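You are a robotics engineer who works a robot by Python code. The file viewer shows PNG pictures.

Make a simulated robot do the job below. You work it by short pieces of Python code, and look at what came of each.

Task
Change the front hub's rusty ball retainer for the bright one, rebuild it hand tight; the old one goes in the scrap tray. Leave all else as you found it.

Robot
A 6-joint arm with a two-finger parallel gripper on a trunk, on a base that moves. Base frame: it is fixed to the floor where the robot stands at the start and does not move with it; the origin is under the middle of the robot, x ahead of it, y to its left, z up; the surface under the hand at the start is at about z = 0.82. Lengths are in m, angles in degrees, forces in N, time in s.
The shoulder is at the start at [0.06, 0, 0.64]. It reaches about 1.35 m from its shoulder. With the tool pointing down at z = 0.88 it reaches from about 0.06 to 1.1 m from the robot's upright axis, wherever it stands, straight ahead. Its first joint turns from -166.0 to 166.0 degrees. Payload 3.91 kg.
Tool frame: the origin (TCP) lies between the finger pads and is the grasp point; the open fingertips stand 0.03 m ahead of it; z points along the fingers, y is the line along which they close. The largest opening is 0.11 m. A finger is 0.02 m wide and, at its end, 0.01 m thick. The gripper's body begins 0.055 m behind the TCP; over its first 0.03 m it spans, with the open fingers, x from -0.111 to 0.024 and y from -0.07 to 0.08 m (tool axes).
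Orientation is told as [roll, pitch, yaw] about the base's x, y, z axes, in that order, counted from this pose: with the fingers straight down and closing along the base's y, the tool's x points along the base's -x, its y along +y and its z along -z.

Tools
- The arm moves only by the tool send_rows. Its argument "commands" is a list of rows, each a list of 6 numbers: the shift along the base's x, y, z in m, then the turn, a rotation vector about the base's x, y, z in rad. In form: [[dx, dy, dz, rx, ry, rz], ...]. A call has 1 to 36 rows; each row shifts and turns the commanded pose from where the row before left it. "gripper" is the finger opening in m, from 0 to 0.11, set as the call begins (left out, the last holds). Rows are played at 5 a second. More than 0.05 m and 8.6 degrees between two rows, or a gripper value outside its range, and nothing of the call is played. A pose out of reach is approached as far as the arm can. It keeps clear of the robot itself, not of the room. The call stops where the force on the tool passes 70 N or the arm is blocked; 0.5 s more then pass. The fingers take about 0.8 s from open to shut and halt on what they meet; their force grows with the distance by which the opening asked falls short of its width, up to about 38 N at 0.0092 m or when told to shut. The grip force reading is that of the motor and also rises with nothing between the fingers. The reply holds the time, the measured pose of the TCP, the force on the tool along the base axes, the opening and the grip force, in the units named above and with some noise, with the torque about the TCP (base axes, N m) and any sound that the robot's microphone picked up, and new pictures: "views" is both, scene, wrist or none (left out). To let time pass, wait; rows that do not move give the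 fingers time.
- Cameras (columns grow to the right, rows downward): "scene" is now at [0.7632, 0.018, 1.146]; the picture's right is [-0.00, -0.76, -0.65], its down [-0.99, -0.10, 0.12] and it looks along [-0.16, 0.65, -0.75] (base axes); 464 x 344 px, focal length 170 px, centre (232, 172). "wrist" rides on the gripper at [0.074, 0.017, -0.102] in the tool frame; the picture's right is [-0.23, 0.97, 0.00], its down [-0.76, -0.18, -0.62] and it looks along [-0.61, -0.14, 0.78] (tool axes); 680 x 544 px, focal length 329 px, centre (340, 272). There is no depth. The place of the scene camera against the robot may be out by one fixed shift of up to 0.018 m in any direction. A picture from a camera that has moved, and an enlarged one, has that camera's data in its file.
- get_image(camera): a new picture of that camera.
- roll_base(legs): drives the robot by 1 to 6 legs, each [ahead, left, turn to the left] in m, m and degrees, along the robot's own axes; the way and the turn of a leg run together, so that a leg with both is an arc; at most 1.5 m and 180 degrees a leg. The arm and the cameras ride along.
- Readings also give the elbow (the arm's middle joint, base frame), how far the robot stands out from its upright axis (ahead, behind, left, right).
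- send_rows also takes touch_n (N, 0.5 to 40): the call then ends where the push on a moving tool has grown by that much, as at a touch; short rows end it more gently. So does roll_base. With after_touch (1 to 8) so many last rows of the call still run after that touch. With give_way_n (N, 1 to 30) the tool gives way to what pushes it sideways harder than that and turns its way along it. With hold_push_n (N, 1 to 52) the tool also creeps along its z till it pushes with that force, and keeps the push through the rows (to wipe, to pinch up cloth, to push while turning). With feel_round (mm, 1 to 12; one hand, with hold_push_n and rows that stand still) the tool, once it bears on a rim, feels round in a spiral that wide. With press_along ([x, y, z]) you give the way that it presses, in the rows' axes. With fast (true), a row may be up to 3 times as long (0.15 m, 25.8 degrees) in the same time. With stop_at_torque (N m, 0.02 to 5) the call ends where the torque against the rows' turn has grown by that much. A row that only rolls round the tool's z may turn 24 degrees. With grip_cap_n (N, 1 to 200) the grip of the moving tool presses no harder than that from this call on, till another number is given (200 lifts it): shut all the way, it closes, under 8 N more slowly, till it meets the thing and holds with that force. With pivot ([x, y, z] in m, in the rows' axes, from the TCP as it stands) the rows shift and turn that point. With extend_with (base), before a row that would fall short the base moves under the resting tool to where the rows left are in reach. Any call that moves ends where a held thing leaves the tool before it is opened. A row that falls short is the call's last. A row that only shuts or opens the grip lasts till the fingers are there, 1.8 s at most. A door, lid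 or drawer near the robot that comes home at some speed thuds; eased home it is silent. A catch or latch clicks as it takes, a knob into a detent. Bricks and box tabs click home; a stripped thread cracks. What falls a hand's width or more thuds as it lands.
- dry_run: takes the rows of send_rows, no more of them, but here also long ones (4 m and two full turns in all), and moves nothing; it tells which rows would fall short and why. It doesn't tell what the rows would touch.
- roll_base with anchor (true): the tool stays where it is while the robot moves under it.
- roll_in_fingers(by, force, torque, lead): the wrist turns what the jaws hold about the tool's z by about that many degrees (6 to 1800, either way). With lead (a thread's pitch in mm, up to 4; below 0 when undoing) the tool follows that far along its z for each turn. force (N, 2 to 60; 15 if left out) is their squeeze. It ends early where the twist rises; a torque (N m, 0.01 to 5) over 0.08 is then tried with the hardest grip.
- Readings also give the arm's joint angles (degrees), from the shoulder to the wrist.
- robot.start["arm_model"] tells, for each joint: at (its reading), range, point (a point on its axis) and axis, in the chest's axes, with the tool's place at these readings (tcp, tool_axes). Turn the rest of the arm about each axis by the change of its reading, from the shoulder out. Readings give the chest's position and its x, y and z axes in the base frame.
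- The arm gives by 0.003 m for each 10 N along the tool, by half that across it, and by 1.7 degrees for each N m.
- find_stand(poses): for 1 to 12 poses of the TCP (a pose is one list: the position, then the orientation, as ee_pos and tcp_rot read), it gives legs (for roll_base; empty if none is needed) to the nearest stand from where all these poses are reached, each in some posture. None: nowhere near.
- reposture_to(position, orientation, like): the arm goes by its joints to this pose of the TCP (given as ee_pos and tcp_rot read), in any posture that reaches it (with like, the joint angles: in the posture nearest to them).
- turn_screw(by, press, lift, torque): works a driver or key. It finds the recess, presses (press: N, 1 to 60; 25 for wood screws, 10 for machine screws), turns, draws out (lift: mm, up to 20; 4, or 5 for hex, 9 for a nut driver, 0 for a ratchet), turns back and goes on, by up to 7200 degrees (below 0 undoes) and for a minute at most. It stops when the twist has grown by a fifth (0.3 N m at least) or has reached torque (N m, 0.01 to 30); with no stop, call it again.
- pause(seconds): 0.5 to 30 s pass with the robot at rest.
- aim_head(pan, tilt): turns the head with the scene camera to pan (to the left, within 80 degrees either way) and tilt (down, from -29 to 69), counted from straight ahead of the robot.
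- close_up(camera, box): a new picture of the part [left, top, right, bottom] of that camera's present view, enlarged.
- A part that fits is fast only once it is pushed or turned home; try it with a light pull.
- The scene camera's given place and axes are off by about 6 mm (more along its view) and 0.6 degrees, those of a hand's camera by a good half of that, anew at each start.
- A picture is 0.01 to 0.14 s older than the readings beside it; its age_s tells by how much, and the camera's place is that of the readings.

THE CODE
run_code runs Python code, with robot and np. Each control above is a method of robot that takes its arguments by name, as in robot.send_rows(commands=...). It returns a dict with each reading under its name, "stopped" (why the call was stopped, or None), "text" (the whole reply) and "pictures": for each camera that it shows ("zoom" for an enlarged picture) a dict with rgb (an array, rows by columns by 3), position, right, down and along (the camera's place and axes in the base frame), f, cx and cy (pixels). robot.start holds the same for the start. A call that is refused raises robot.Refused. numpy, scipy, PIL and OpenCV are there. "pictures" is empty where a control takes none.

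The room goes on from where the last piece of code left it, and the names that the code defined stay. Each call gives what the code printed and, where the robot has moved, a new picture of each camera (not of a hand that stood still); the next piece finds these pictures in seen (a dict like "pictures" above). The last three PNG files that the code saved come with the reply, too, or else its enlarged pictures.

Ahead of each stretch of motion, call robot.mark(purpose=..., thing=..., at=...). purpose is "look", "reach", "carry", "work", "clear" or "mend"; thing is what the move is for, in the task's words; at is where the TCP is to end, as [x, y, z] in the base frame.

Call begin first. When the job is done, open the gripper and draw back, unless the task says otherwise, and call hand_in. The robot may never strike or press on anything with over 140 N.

Request:
begin()

```text
The code runs in /workdir/runs/start0.
clock: 0.0
ee_pos: [0.6709, -0.0574, 1.1041]
tcp_rot: [0.0, 0.1, 0.1]
contact_force: [-0.8, 0.4, -0.8]
moment: [0.0, 0.01, 0.0]
finger_gap: 0.1102
gripper_force: 0.1
joint angles: [5.4, 2.0, 0.0, 84.4, 0.0, 93.5, -5.4]
elbow: [0.1269, -0.0055, 1.2312]
robot x, y, heading: [0.0005, 0.0013, -0.1]
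stands out: [0.792, 0.305, 0.305, 0.305]
chest position: [0.0606, 0.0004, 0.6387]
chest axes: [[1.0, 0.0, -0.0032], [0.0, 1.0, 0.0002], [0.0032, -0.0002, 1.0]]
head pan, tilt: [40.8, 9.0]
at 0 s; pictures: scene, wrist
```

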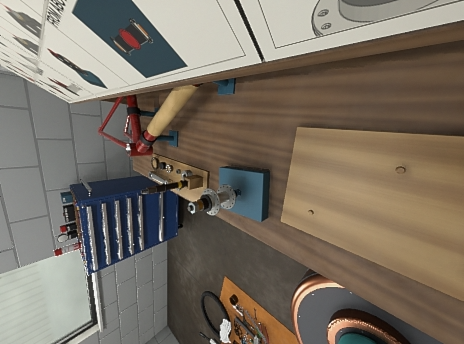

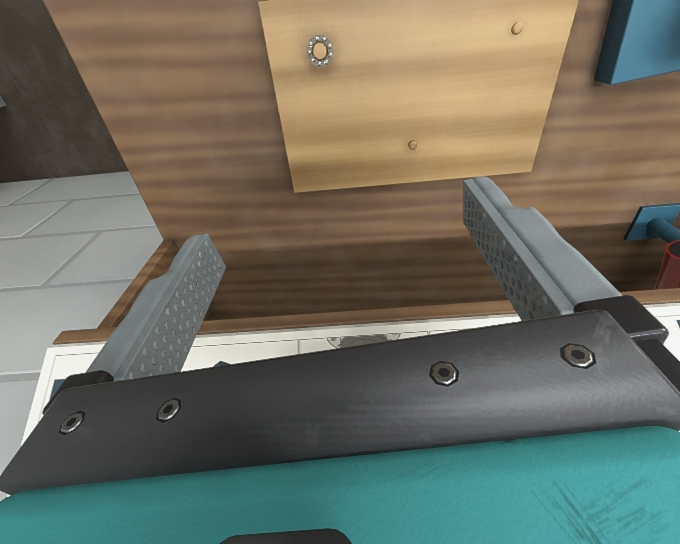

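```python
import json
from PIL import Image
print({k:v for k,v in robot.start.items() if k not in('pictures',)})
for k,p in robot.start['pictures'].items():
    print(k,{a:(b if a!='rgb' else b.shape) for a,b in p.items()})
r=robot.close_up(camera='scene',box=[170,150,290,240])
Image.fromarray(r['pictures']['zoom']['rgb']).save('a.png')
print(r['text'], {a:(b if a!='rgb' else b.shape) for a,b in r['pictures']['zoom'].items()})
r=robot.close_up(camera='scene',box=[120,130,230,212])
Image.fromarray(r['pictures']['zoom']['rgb']).save('b.png')
r=robot.close_up(camera='wrist',box=[260,0,380,96])
Image.fromarray(r['pictures']['zoom']['rgb']).save('c.png')
```

```text
{'stopped': None, 'text': 'clock: 0.0\nee_pos: [0.6709, -0.0574, 1.1041]\ntcp_rot: [0.0, 0.1, 0.1]\ncontact_force: [-0.8, 0.4, -0.8]\nmoment: [0.0, 0.01, 0.0]\nfinger_gap: 0.1102\ngripper_force: 0.1\njoint angles: [5.4, 2.0, 0.0, 84.4, 0.0, 93.5, -5.4]\nelbow: [0.1269, -0.0055, 1.2312]\nrobot x, y, heading: [0.0005, 0.0013, -0.1]\nstands out: [0.792, 0.305, 0.305, 0.305]\nchest position: [0.0606, 0.0004, 0.6387]\nchest axes: [[1.0, 0.0, -0.0032], [0.0, 1.0, 0.0002], [0.0032, -0.0002, 1.0]]\nhead pan, tilt: [40.8, 9.0]', 'clock': 0.0, 'ee_pos': [0.6709, -0.0574, 1.1041], 'tcp_rot': [0.0, 0.1, 0.1], 'contact_force': [-0.8, 0.4, -0.8], 'moment': [0.0, 0.01, 0.0], 'finger_gap': 0.1102, 'gripper_force': 0.1, 'joint angles': [5.4, 2.0, 0.0, 84.4, 0.0, 93.5, -5.4], 'elbow': [0.1269, -0.0055, 1.2312], 'robot x, y, heading': [0.0005, 0.0013, -0.1], 'stands out': [0.792, 0.305, 0.305, 0.305], 'chest position': [0.0606, 0.0004, 0.6387], 'chest axes': [[1.0, 0.0, -0.0032], [0.0, 1.0, 0.0002], [0.0032, -0.0002, 1.0]], 'head pan, tilt': [40.8, 9.0], 'arm_model': {'at': [5.44, 1.99, 0.0, 84.37, 0.04, 93.5, -5.42], 'range': [[-164.0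, 164.0], [-84.0, 118.0], [0.0, 0.0], [2.0, 147.0], [-164.0, 164.0], [-115.0, 115.0], [-172.0, 172.0]], 'point': [[-0.0016, 0.0001, -0.1493], [-0.002, 0.0001, 0.0007], [0.0035, -0.0004, 0.1785], [0.0626, -0.0061, 0.5918], [0.2334, -0.0224, 0.6496], [0.603, -0.0576, 0.6744], [0.6034, -0.0575, 0.6044]], 'axis': [[0.0032, -0.0002, -1.0], [0.0948, 0.9955, 0.0001], [0.0, 0.0, 0.0], [0.0948, 0.9955, 0.0001], [0.9933, -0.0946, 0.0667], [0.0948, 0.9955, 0.0007], [0.0057, 0.0002, -1.0]], 'slides': [False, False, False, False, False, False, False], 'tcp': [0.6042, -0.0575, 0.4694], 'tool_axes': [[-1.0, 0.0003, -0.0057], [0.0003, 1.0, 0.0002], [0.0057, 0.0002, -1.0]]}}
scene {'position': array([0.7632, 0.018 , 1.146 ]), 'right': array([-7.000e-04, -7.568e-01, -6.537e-01]), 'down': array([-0.9877, -0.1015,  0.1186]), 'along': array([-0.1561,  0.6458, -0.7474]), 'f': 170.4, 'cx': 232.0, 'cy': 172.0, 'age_s': 0.042, 'rgb': (344, 464, 3)}
wrist {'position': array([ 0.596 , -0.0422,  1.2051]), 'right': array([0.2292, 0.9734, 0.0014]), 'down': array([ 0.7613, -0.1801,  0.6228]), 'along': array([ 0.6065, -0.1417, -0.7823]), 'f': 329.2, 'cx': 340.0, 'cy': 272.0, 'age_s': 0.033, 'rgb': (544, 680, 3)}
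3.82 times; it has an f, cx and cy of its own {'position': array([0.7632, 0.018 , 1.146 ]), 'right': array([-7.000e-04, -7.568e-01, -6.537e-01]), 'down': array([-0.9877, -0.1015,  0.1186]), 'along': array([-0.1561,  0.6458, -0.7474]), 'f': 651.1, 'cx': 239.6, 'cy': 84.1, 'age_s': 0.042, 'rgb': (344, 464, 3)}
at 0 s; pictures: a.png, b.png, c.png
```

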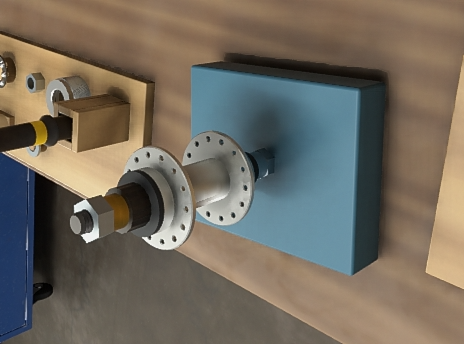

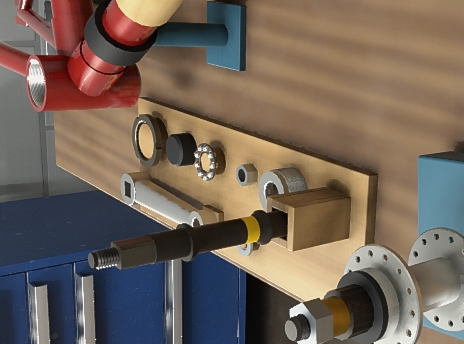

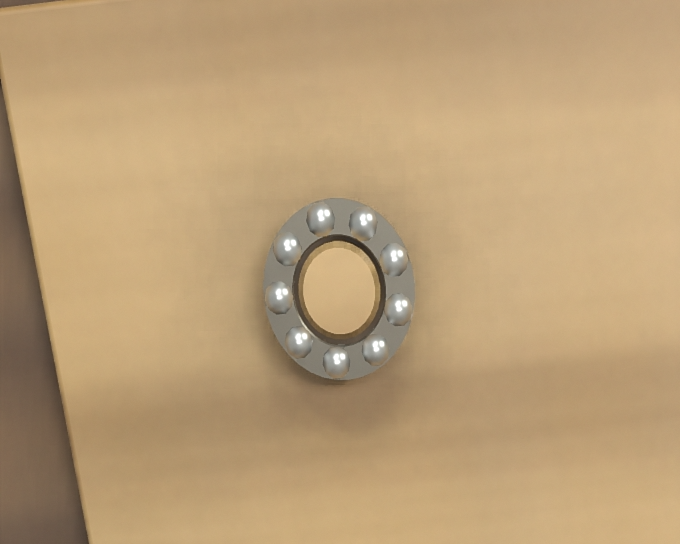

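```python
import cv2
def ray(p,u,v):
    d=np.array(p['along'])+np.array(p['right'])*(u-p['cx'])/p['f']+np.array(p['down'])*(v-p['cy'])/p['f']
    return np.array(p['position']),d/np.linalg.norm(d)
def onz(p,u,v,z):
    o,d=ray(p,u,v); return o+d*(z-o[2])/d[2]
def proj(p,X):
    d=np.array(X)-np.array(p['position']); 
    a=d@np.array(p['along'])
    return np.array([p['cx']+p['f']*(d@np.array(p['right']))/a,p['cy']+p['f']*(d@np.array(p['down']))/a]).T
def zoom(cam,box,name,scale=2):
    r=robot.close_up(camera=cam,box=box); p=r['pictures']['zoom']
    im=Image.fromarray(p['rgb']); im=im.resize((int(im.width*scale),int(im.height*scale)),Image.LANCZOS); im.save(name)
    return p
S0=robot.start['pictures']['scene'];W0=robot.start['pictures']['wrist']
z1=zoom('scene',[175,175,252,232],'a.png')
Image.fromarray(S0['rgb']).resize((1392,1032),Image.LANCZOS).save('b.png')
print({a:b for a,b in z1.items() if a!='rgb'})
for n,uv in dict(ret=(320,51),peg1=(517,28),peg2=(412,145),c1=(294,192),c2=(532,172)).items(): print(n,onz(W0,*uv,0.83))
for n,uv in dict(peg1=(311,212),peg2=(401,169),c2=(297,127),c3=(281,222)).items(): print(n,onz(S0,*uv,0.83))
```

```text
{'position': array([0.7632, 0.018 , 1.146 ]), 'right': array([-7.000e-04, -7.568e-01, -6.537e-01]), 'down': array([-0.9877, -0.1015,  0.1186]), 'along': array([-0.1561,  0.6458, -0.7474]), 'f': 1026.6, 'cx': 343.5, 'cy': -17.8, 'age_s': 0.042}
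ret [ 0.621464   -0.06717523  0.83      ]
peg1 [0.64592583 0.11323773 0.83      ]
peg2 [0.72917128 0.00941779 0.83      ]
c1 [ 0.75243843 -0.13617102  0.83      ]
c2 [0.79266386 0.14356923 0.83      ]
peg1 [0.64321839 0.10177532 0.83      ]
peg2 [ 0.73168513 -0.00528379  0.83      ]
c2 [0.79531068 0.13600512 0.83      ]
c3 [0.60666283 0.15779055 0.83      ]
at 0 s; pictures: a.png, b.png
```

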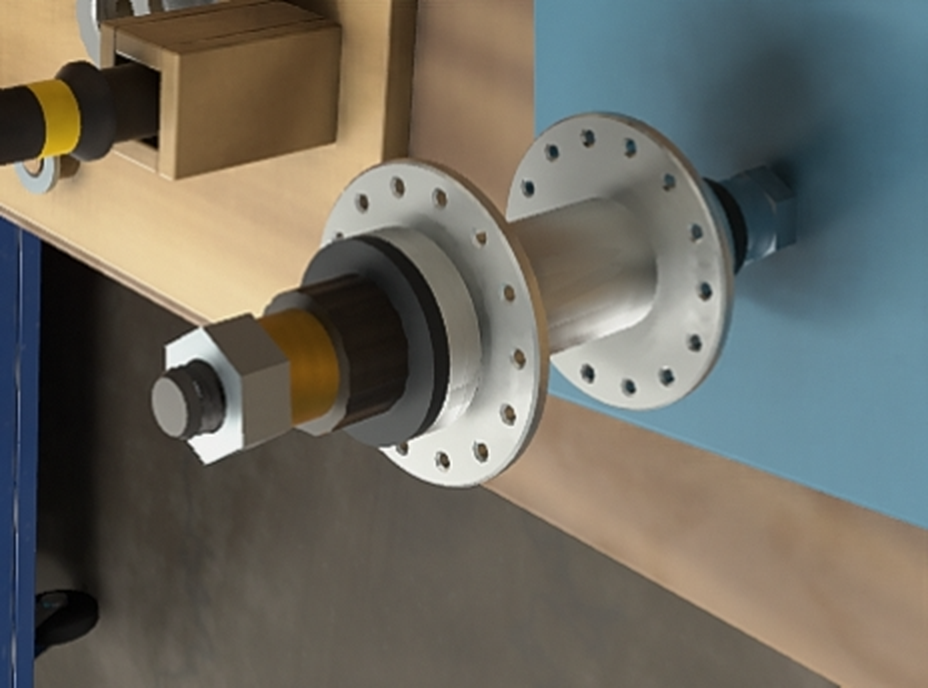

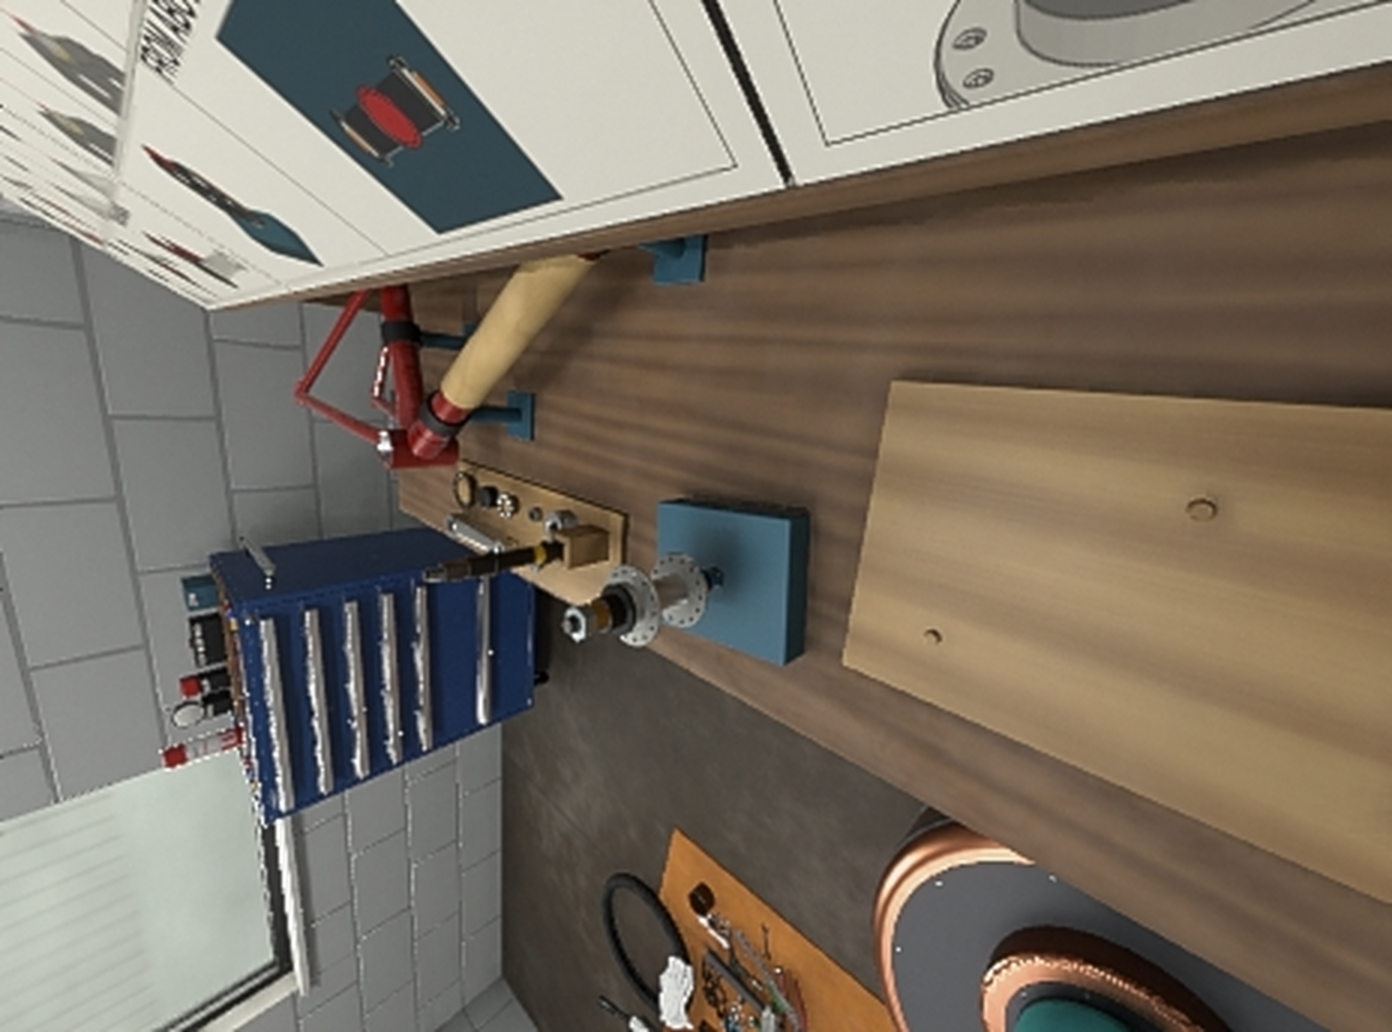

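```python
robot.mark(purpose='look',thing='scrap tray',at=[0.6709,-0.0574,1.1041])
r=robot.aim_head(pan=0,tilt=20)
print(r['text'])
S1=r['pictures']['scene']
print({a:b for a,b in S1.items() if a!='rgb'})
Image.fromarray(S1['rgb']).resize((1392,1032),Image.LANCZOS).save('b.png')
```

```text
clock: 1.5
ee_pos: [0.671, -0.0576, 1.1039]
tcp_rot: [0.0, 0.2, 0.1]
contact_force: [-0.2, -0.2, 0.0]
moment: [-0.01, -0.02, 0.01]
finger_gap: 0.1102
gripper_force: 0.1
joint angles: [5.5, 2.0, 0.0, 84.4, 0.0, 93.5, -5.4]
elbow: [0.1274, -0.0095, 1.2337]
robot x, y, heading: [0.0005, 0.0013, -0.1]
stands out: [0.787, 0.305, 0.305, 0.305]
chest position: [0.0606, 0.0004, 0.6387]
chest axes: [[1.0, 0.0, -0.0032], [0.0, 1.0, 0.0002], [0.0032, -0.0002, 1.0]]
head pan, tilt: [0.1, 20.1]
{'position': array([ 0.7408, -0.058 ,  1.1183]), 'right': array([-4.0e-04, -1.0e+00, -2.7e-03]), 'down': array([-9.388e-01, -6.000e-04,  3.446e-01]), 'along': array([-0.3446,  0.0026, -0.9388]), 'f': 170.4, 'cx': 232.0, 'cy': 172.0, 'age_s': 0.04}
at 1 s; pictures: scene, wrist, b.png
```

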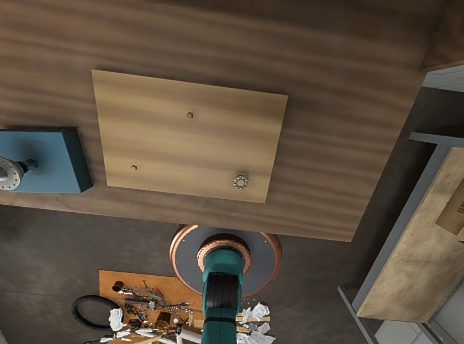

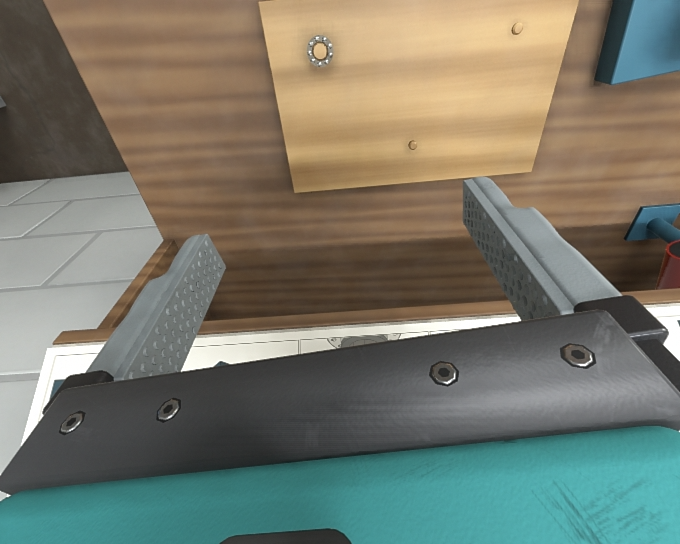

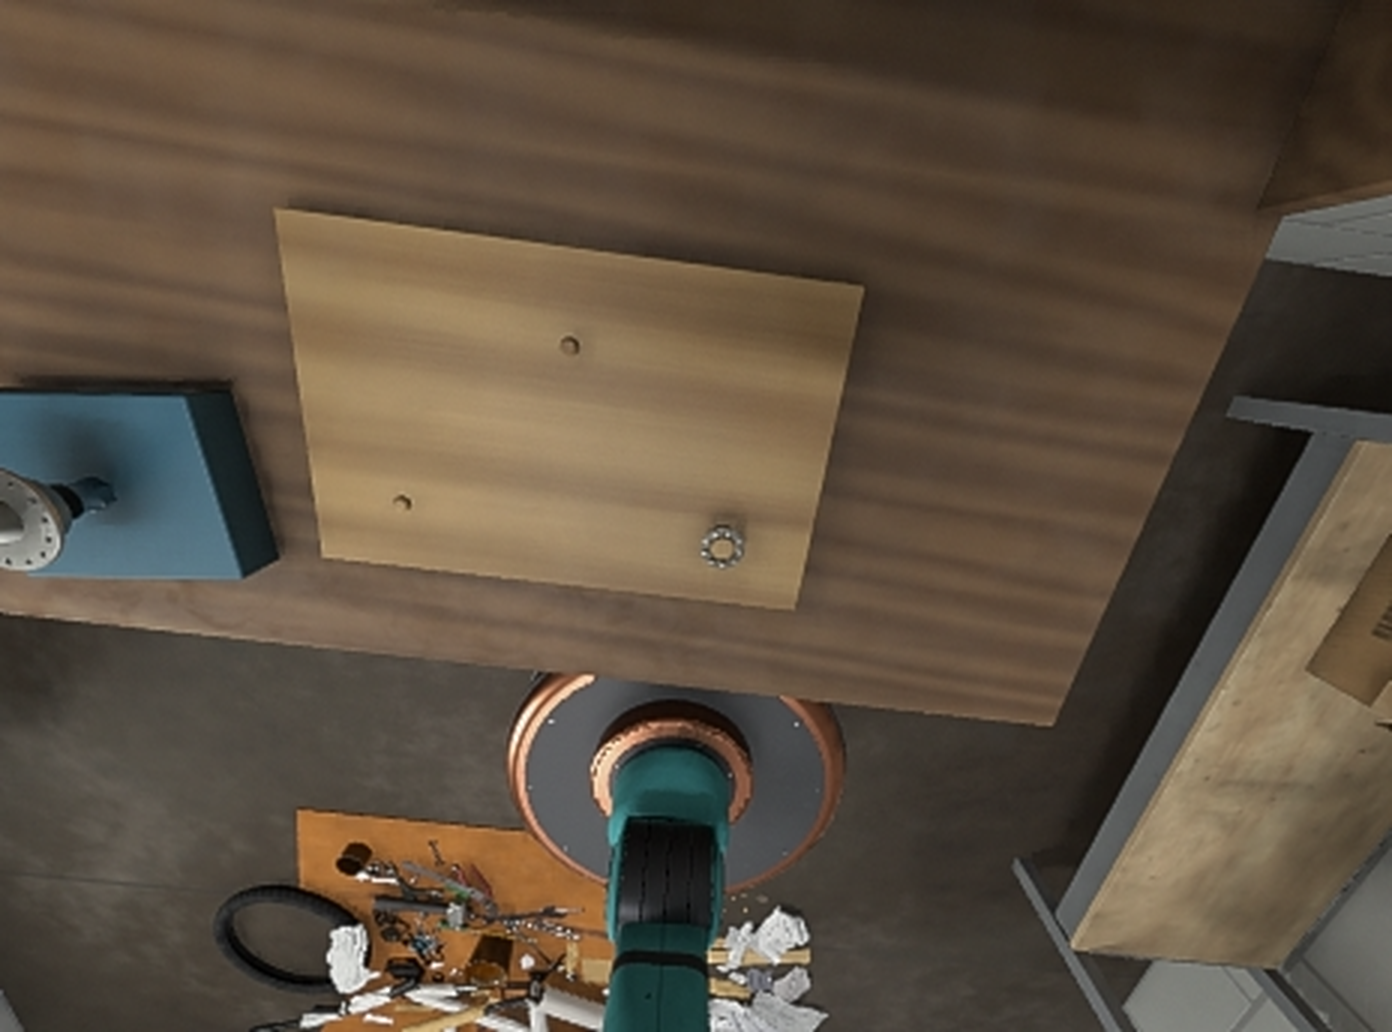

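```python
def tri(obs):
    A=np.zeros((3,3));b=np.zeros(3);R=[]
    for p,u,v in obs:
        o,d=ray(p,u,v);M=np.eye(3)-np.outer(d,d);A+=M;b+=M@o;R.append((o,M))
    X=np.linalg.solve(A,b)
    return X.round(4),[round(float(np.linalg.norm(M@(X-o))),4) for o,M in R]
F=onz(W0,165,240,0.82);print('foot',F,onz(S1,1262/3,210/3,0.82))
for z in (0.9,0.95,1.0,1.05,1.1): print(z,proj(W0,[F[0],F[1],z]))
print(tri([(S0,311,212),(S1,402/3,502/3),(W0,517,28)]))
print(tri([(S0,401,169.5),(S1,570/3,345/3),(W0,412,145)]))
print(tri([(S0,297,127),(S1,275/3,209/3),(W0,532,172)]))
print(tri([(S0,297,127),(S1,275/3,209/3)]))
print('bench corner',onz(S1,1053/3,725/3,0.82),onz(S1,0,612/3,0.82))
r=robot.aim_head(pan=25,tilt=-29)
S2=r['pictures']['scene']
print({a:b for a,b in S2.items() if a!='rgb'})
Image.fromarray(S2['rgb']).resize((1392,1032),Image.LANCZOS).save('b.png')
```

```text
foot [ 0.78346677 -0.33511388  0.82      ] [ 0.79716071 -0.34491314  0.82      ]
0.9 [137.25505072 276.55997381]
0.95 [114.9664072  305.95838486]
1.0 [ 87.15386928 342.64273586]
1.05 [ 51.47346062 389.70469901]
1.1 [  4.03654978 452.27332517]
(array([0.6471, 0.1043, 0.8451]), [0.0064, 0.0044, 0.0041])
(array([0.7301, 0.0035, 0.8423]), [0.0083, 0.0046, 0.0067])
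(array([0.7924, 0.1384, 0.8388]), [0.0057, 0.0048, 0.0042])
(array([0.79  , 0.1217, 0.8692]), [0.0014, 0.0014])
bench corner [ 0.46901752 -0.31758713  0.82      ] [0.56246784 0.40945553 0.82      ]
{'position': array([ 0.8328, -0.0211,  1.1539]), 'right': array([-0.001 , -0.9062, -0.4229]), 'down': array([-0.8788,  0.2027, -0.4321]), 'along': array([ 0.4773,  0.3712, -0.7965]), 'f': 170.4, 'cx': 232.0, 'cy': 172.0, 'age_s': 0.038}
at 3 s; pictures: scene, wrist, b.png
```

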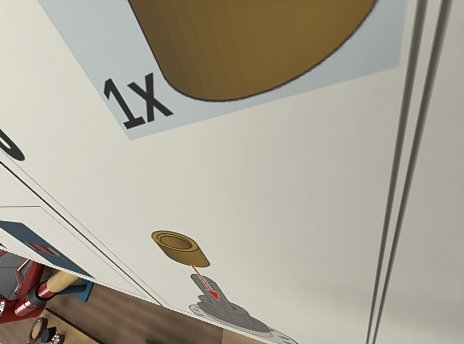

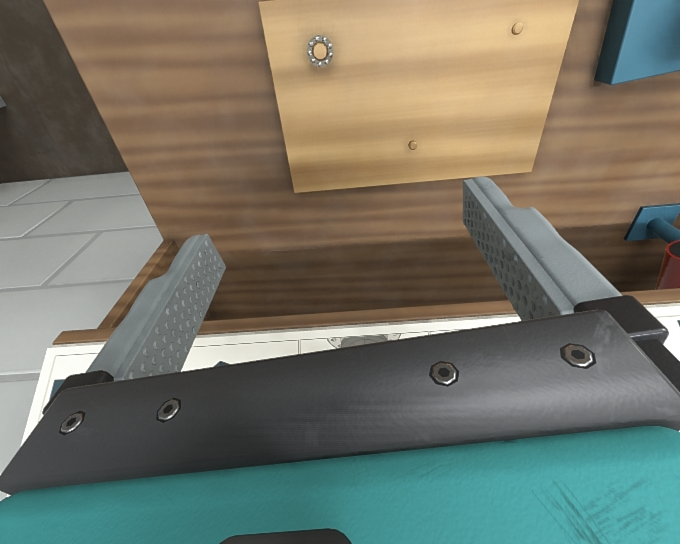

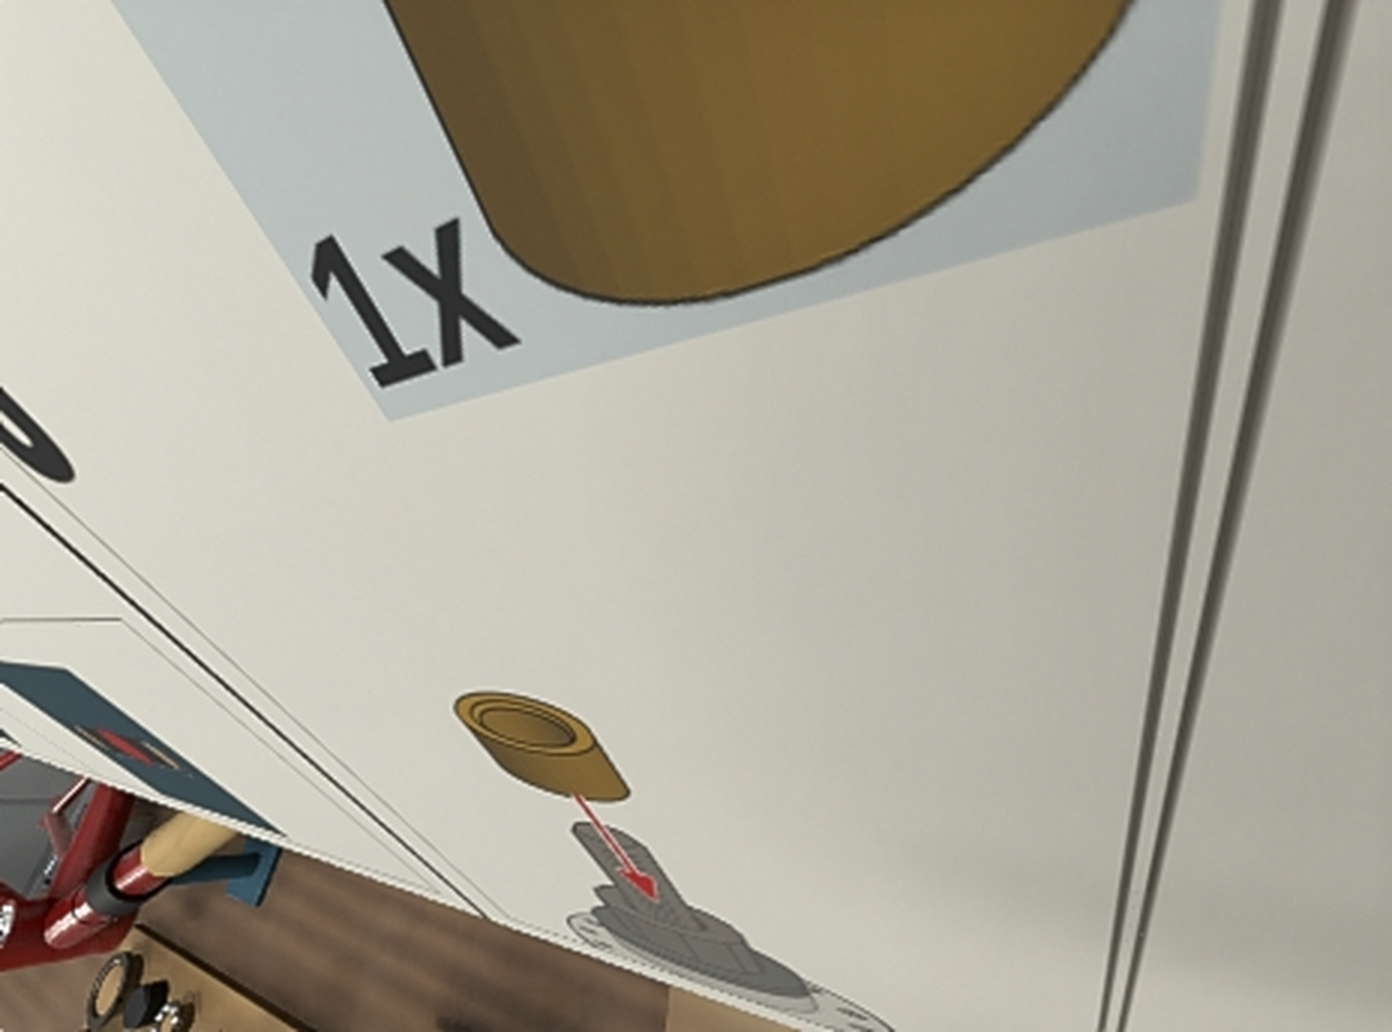

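```python
r=robot.aim_head(pan=72,tilt=20)
S3=r['pictures']['scene']
print({a:b for a,b in S3.items() if a!='rgb'})
Image.fromarray(S3['rgb']).resize((1392,1032),Image.LANCZOS).rotate(-90,expand=True).save('b.png')
```

```text
{'position': array([0.741 , 0.0516, 1.1982]), 'right': array([-0.0016, -0.3083, -0.9513]), 'down': array([-0.9394, -0.3256,  0.1071]), 'along': array([-0.3428,  0.8938, -0.2891]), 'f': 170.4, 'cx': 232.0, 'cy': 172.0, 'age_s': 0.036}
at 5 s; pictures: scene, wrist, b.png
```

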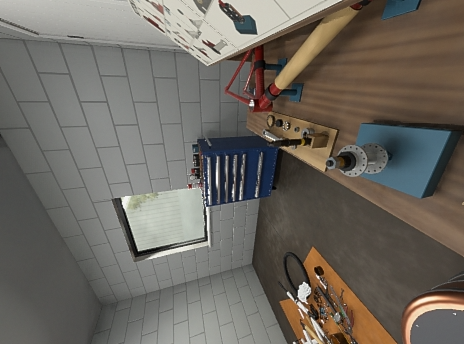

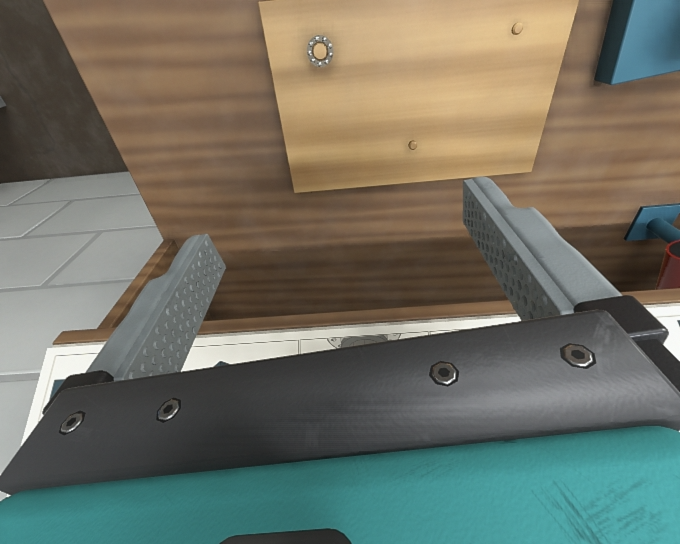

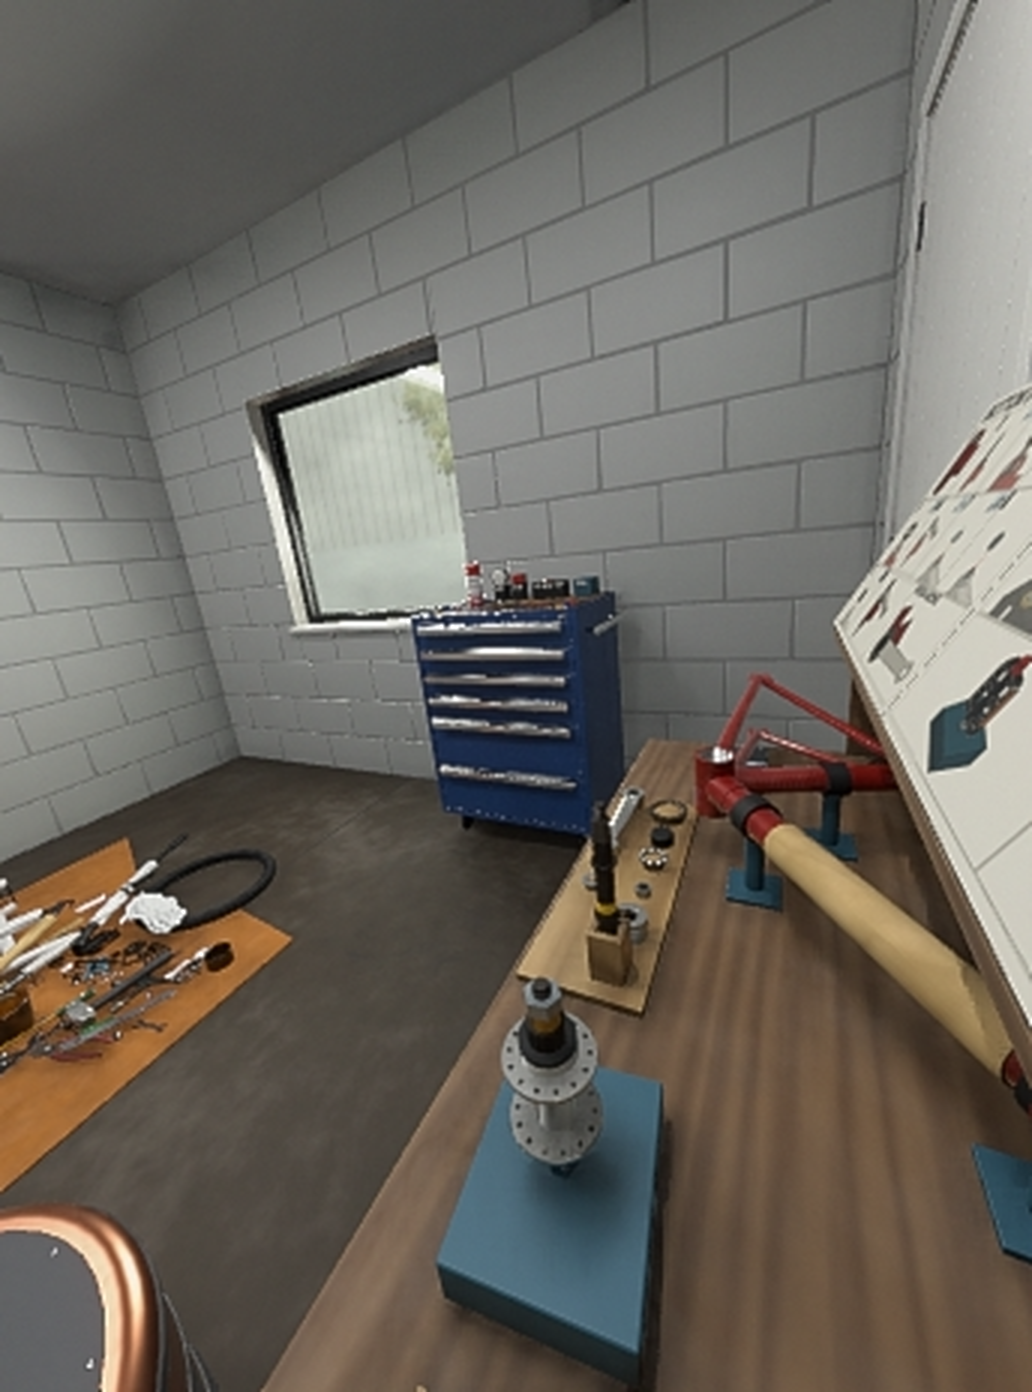

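```python
def zoomr(cam,box,name,scale=2,rot=-90):
    p=zoom(cam,box,name,scale); Image.open(name).rotate(rot,expand=True).save(name); return p
za=zoomr('scene',[215,65,305,132],'a.png')
zb=zoomr('scene',[160,130,250,197],'b.png')
z3=zoomr('scene',[320,130,397,187],'c.png')
```

```text
at 5 s; pictures: a.png, b.png, c.png
```

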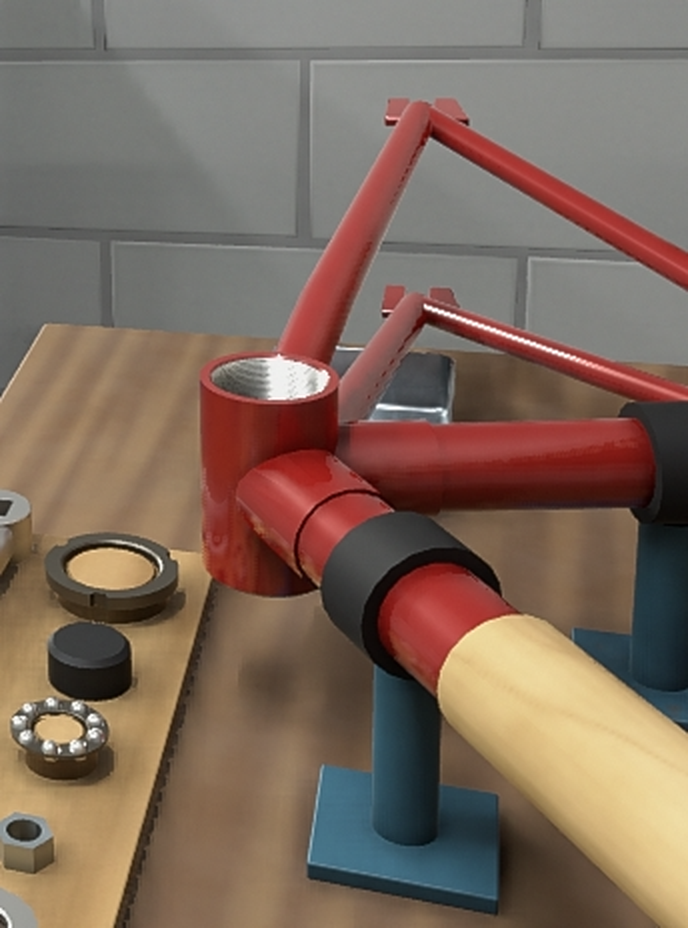

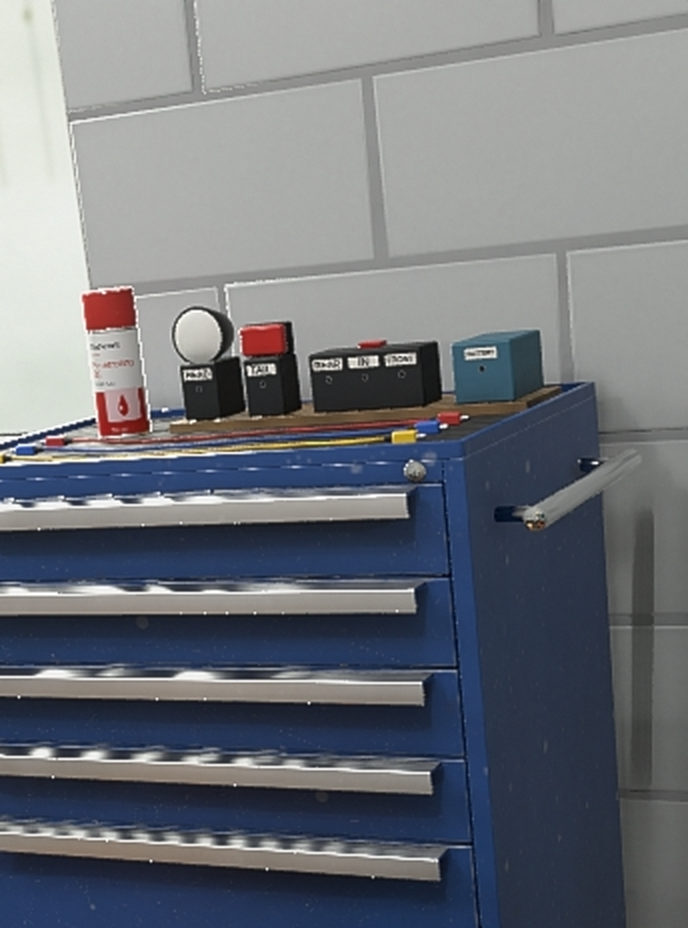

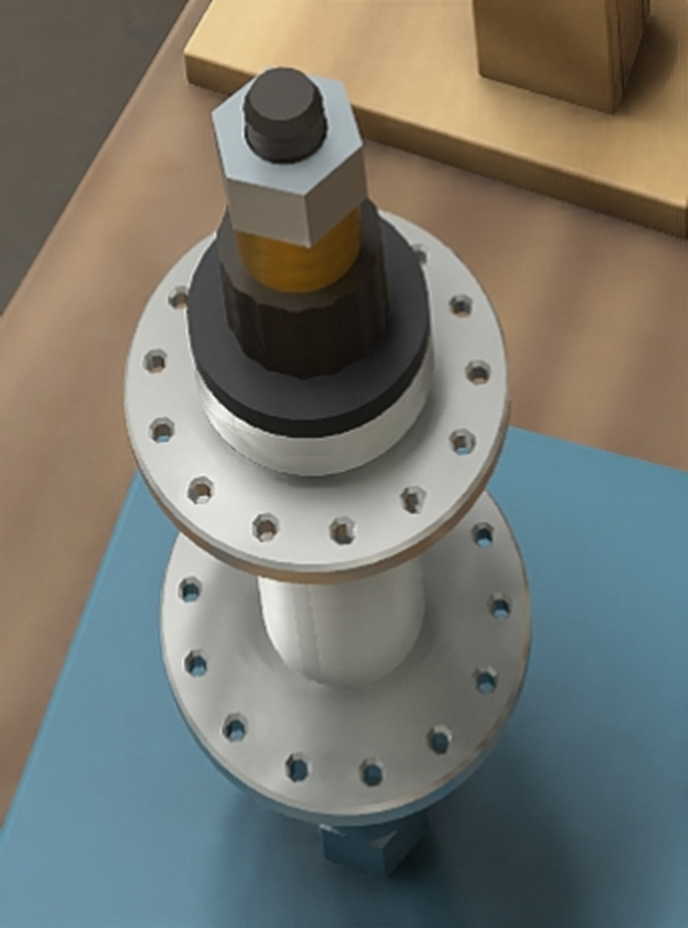

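```python
robot.mark(purpose='look',thing='front hub instruction sheet',at=[0.6709,-0.0574,1.1041])
r=robot.aim_head(pan=-65,tilt=-20)
S4=r['pictures']['scene']
print({a:b for a,b in S4.items() if a!='rgb'})
Image.fromarray(S4['rgb']).resize((1392,1032),Image.LANCZOS).rotate(90,expand=True).save('b.png')
```

```text
{'position': array([ 0.8188, -0.1475,  1.1919]), 'right': array([ 0.0013, -0.4243,  0.9055]), 'down': array([-0.9403, -0.3086, -0.1432]), 'along': array([ 0.3402, -0.8513, -0.3994]), 'f': 170.4, 'cx': 232.0, 'cy': 172.0, 'age_s': 0.017}
at 7 s; pictures: scene, wrist, b.png
```

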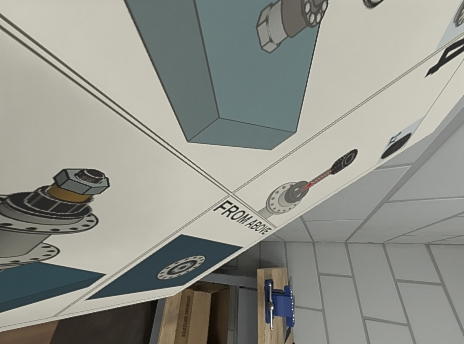

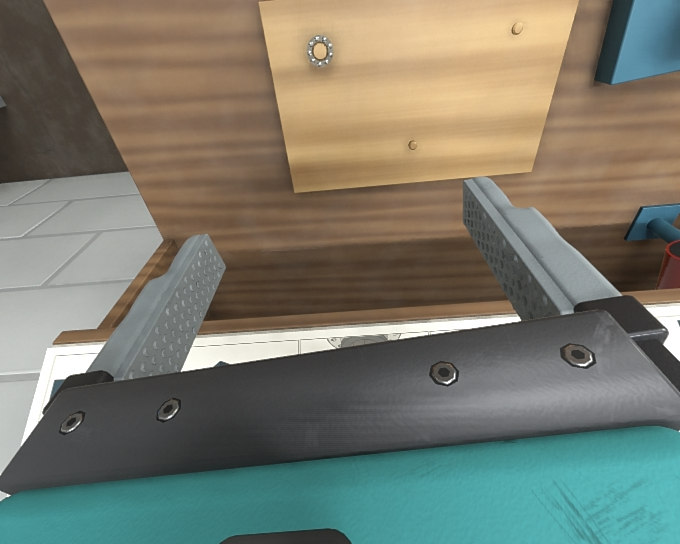

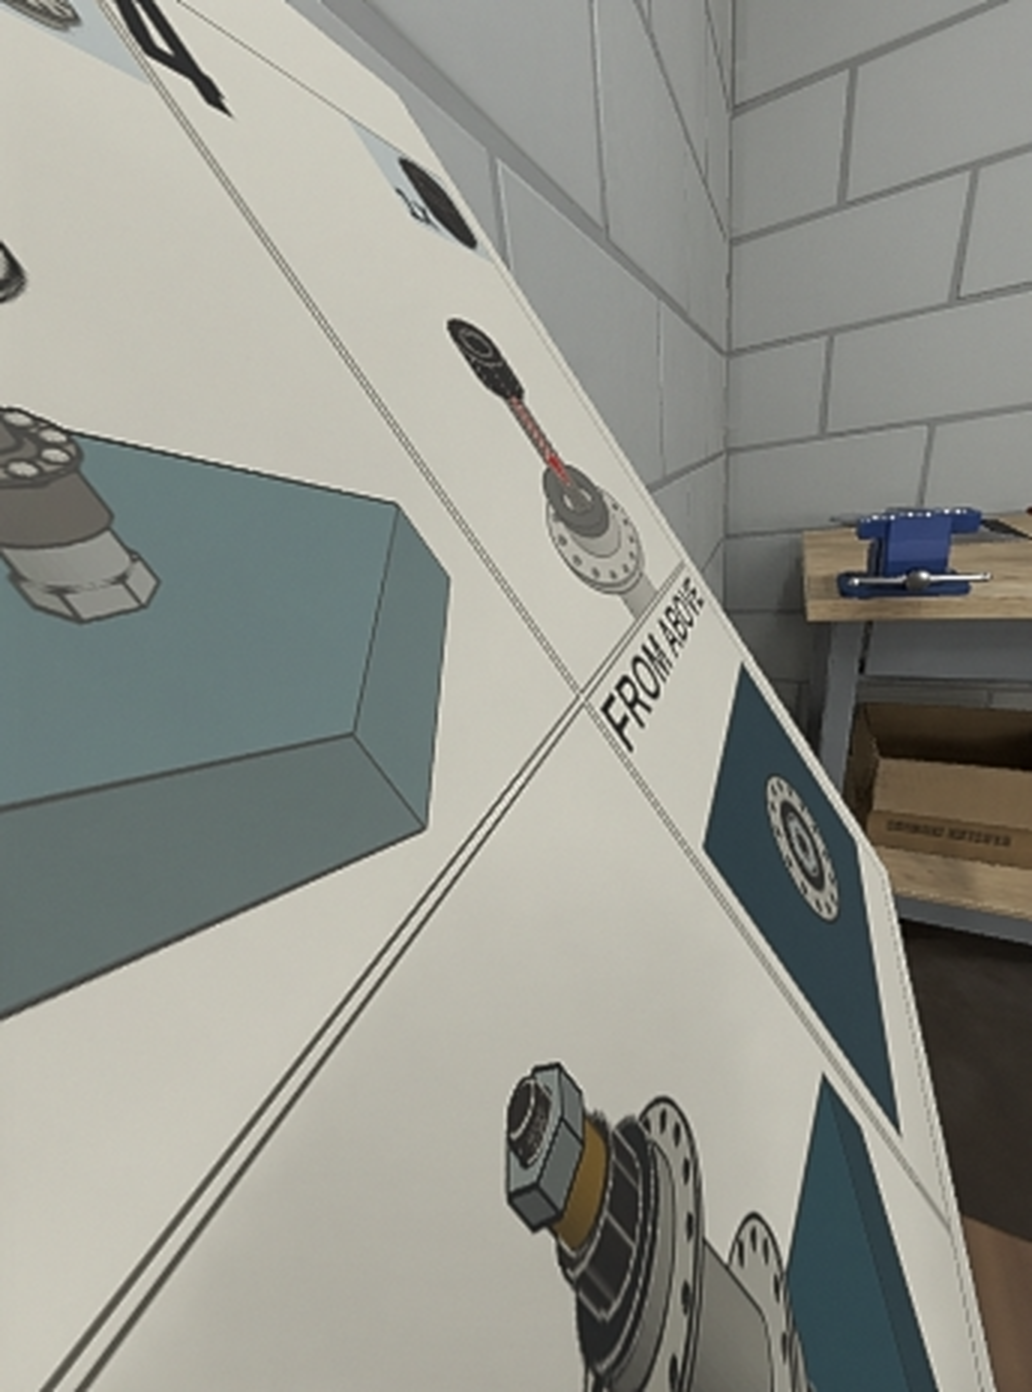

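```python
def unr(x,y): return (y/2,(688-x)/2)
print('axle top',tri([(z1,172/2,404/2),(z3,*unr(283,95))]))
print('flange ctr',tri([(z1,(313+540)/4,(160+487)/4),(z3,*unr(316,385))]))
print('stand corner',tri([(S0,786/3,664/3),(S1,242/3,578/3),(S3,1262/3,(1032-438)/3)]))
print('stand corner2',tri([(S0,790/3,512/3),(S1,187/3,393/3),(S3,1350/3,(1032-640)/3)]))
# panel
print('panel corner',tri([(W0,47,348),(S4,(1392-868)/3,888/3)]))
print('seam',tri([(S0,787/3,184/3),(S2,490/3,917/3)]))
print('far corner',tri([(S0,208/3,308/3),(S3,625/3,(1032-835)/3)]))
print('blue corner',tri([(S0,560/3,199/3),(S2,288/3,836/3)]))
```

```text
axle top (array([0.6721, 0.221 , 1.0071]), [0.0005, 0.0005])
flange ctr (array([0.6739, 0.2161, 0.9702]), [0.0006, 0.0006])
stand corner (array([0.6266, 0.1674, 0.8913]), [0.0008, 0.0018, 0.0015])
stand corner2 (array([0.7164, 0.1703, 0.8849]), [0.0021, 0.0027, 0.0007])
panel corner (array([ 0.7523, -0.3277,  1.0333]), [0.0019, 0.0019])
seam (array([0.8108, 0.0742, 1.0526]), [0.001, 0.001])
far corner (array([0.9003, 0.7994, 1.0511]), [0.0006, 0.0006])
blue corner (array([0.8236, 0.1382, 1.0596]), [0.0008, 0.0008])
at 7 s; pictures: none, as the robot has not moved
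```

```python
from scipy.spatial.transform import Rotation as Rot
R0=np.diag([-1.,1,-1])
def Rof(rpy): return Rot.from_euler('xyz',rpy,degrees=True)
LOG=[]
last=r
def brief(r):
    print('t',r.get('clock'),'pos',r['ee_pos'],'rot',r['tcp_rot'],'F',r['contact_force'],'M',r['moment'],'gap',r['finger_gap'],'gf',r['gripper_force'],'stopped',r['stopped'])
    known=('clock','ee_pos','tcp_rot','contact_force','moment','finger_gap','gripper_force','joint angles','elbow','robot x','stands out','chest','head pan')
    for l in r['text'].split('\n'):
        if not l.startswith(known): print('   >',l)
def rows_to(p0,r0,p1,r1,step=0.04,astep=7.5,nmin=1):
    d=np.array(p1,float)-np.array(p0,float); w=(Rof(r1)*Rof(r0).inv()).as_rotvec()
    n=max(nmin,int(np.ceil(max(np.linalg.norm(d)/step,np.degrees(np.linalg.norm(w))/astep))))
    wt=np.ones(n)
    if n>=3: wt=np.r_[0.5,np.ones(n-1),0.5]
    wt/=wt.sum()
    return [list(np.r_[d*k,w*k]) for k in wt]
def send(rows,**kw):
    global last
    last=robot.send_rows(commands=[[float(x) for x in q] for q in rows],**kw); brief(last); return last
def go(*wps,step=0.04,settle=0,**kw):
    p,ro=last['ee_pos'],last['tcp_rot'];rows=[]
    for w in wps:
        rows+=rows_to(p,ro,w[0],w[1],step=(w[2] if len(w)>2 else step));p,ro=w[0],w[1]
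    rows+=[[0]*6]*settle
    return send(rows,**kw)
VIEWS={}
def snap(name):
    r=robot.get_image(camera='wrist'); p=r['pictures']['wrist']; p['ee']=last['ee_pos'];p['rot']=last['tcp_rot'];p['gap']=last['finger_gap']
    VIEWS[name]=p; return p
snap('start')
robot.mark(purpose='reach',thing='front hub locknut',at=[0.53,0.22,1.21])
go(([0.53,0.22,1.21],[0,0,0]))
r=robot.aim_head(pan=-72,tilt=-29);last=r
S5=r['pictures']['scene'];snap('w1')
print({a:b for a,b in S5.items() if a!='rgb'})
Image.fromarray(S5['rgb']).resize((1392,1032),Image.LANCZOS).rotate(90,expand=True).save('b.png')
```

```text
t 10.3 pos [0.5289, 0.2221, 1.2101] rot [0.0, 0.2, 0.1] F [-1.0, 1.5, -0.5] M [-0.03, -0.01, 0.01] gap 0.1102 gf 0.1 stopped None
   > joints allow a turn about the tool's z of: [130.0, -180.0]
{'position': array([0.6911, 0.1381, 1.3136]), 'right': array([ 0.0014, -0.3093,  0.951 ]), 'down': array([-0.8773, -0.4568, -0.1473]), 'along': array([ 0.48 , -0.834, -0.272]), 'f': 170.4, 'cx': 232.0, 'cy': 172.0, 'age_s': 0.03}
at 11 s; pictures: scene, wrist, b.png
```

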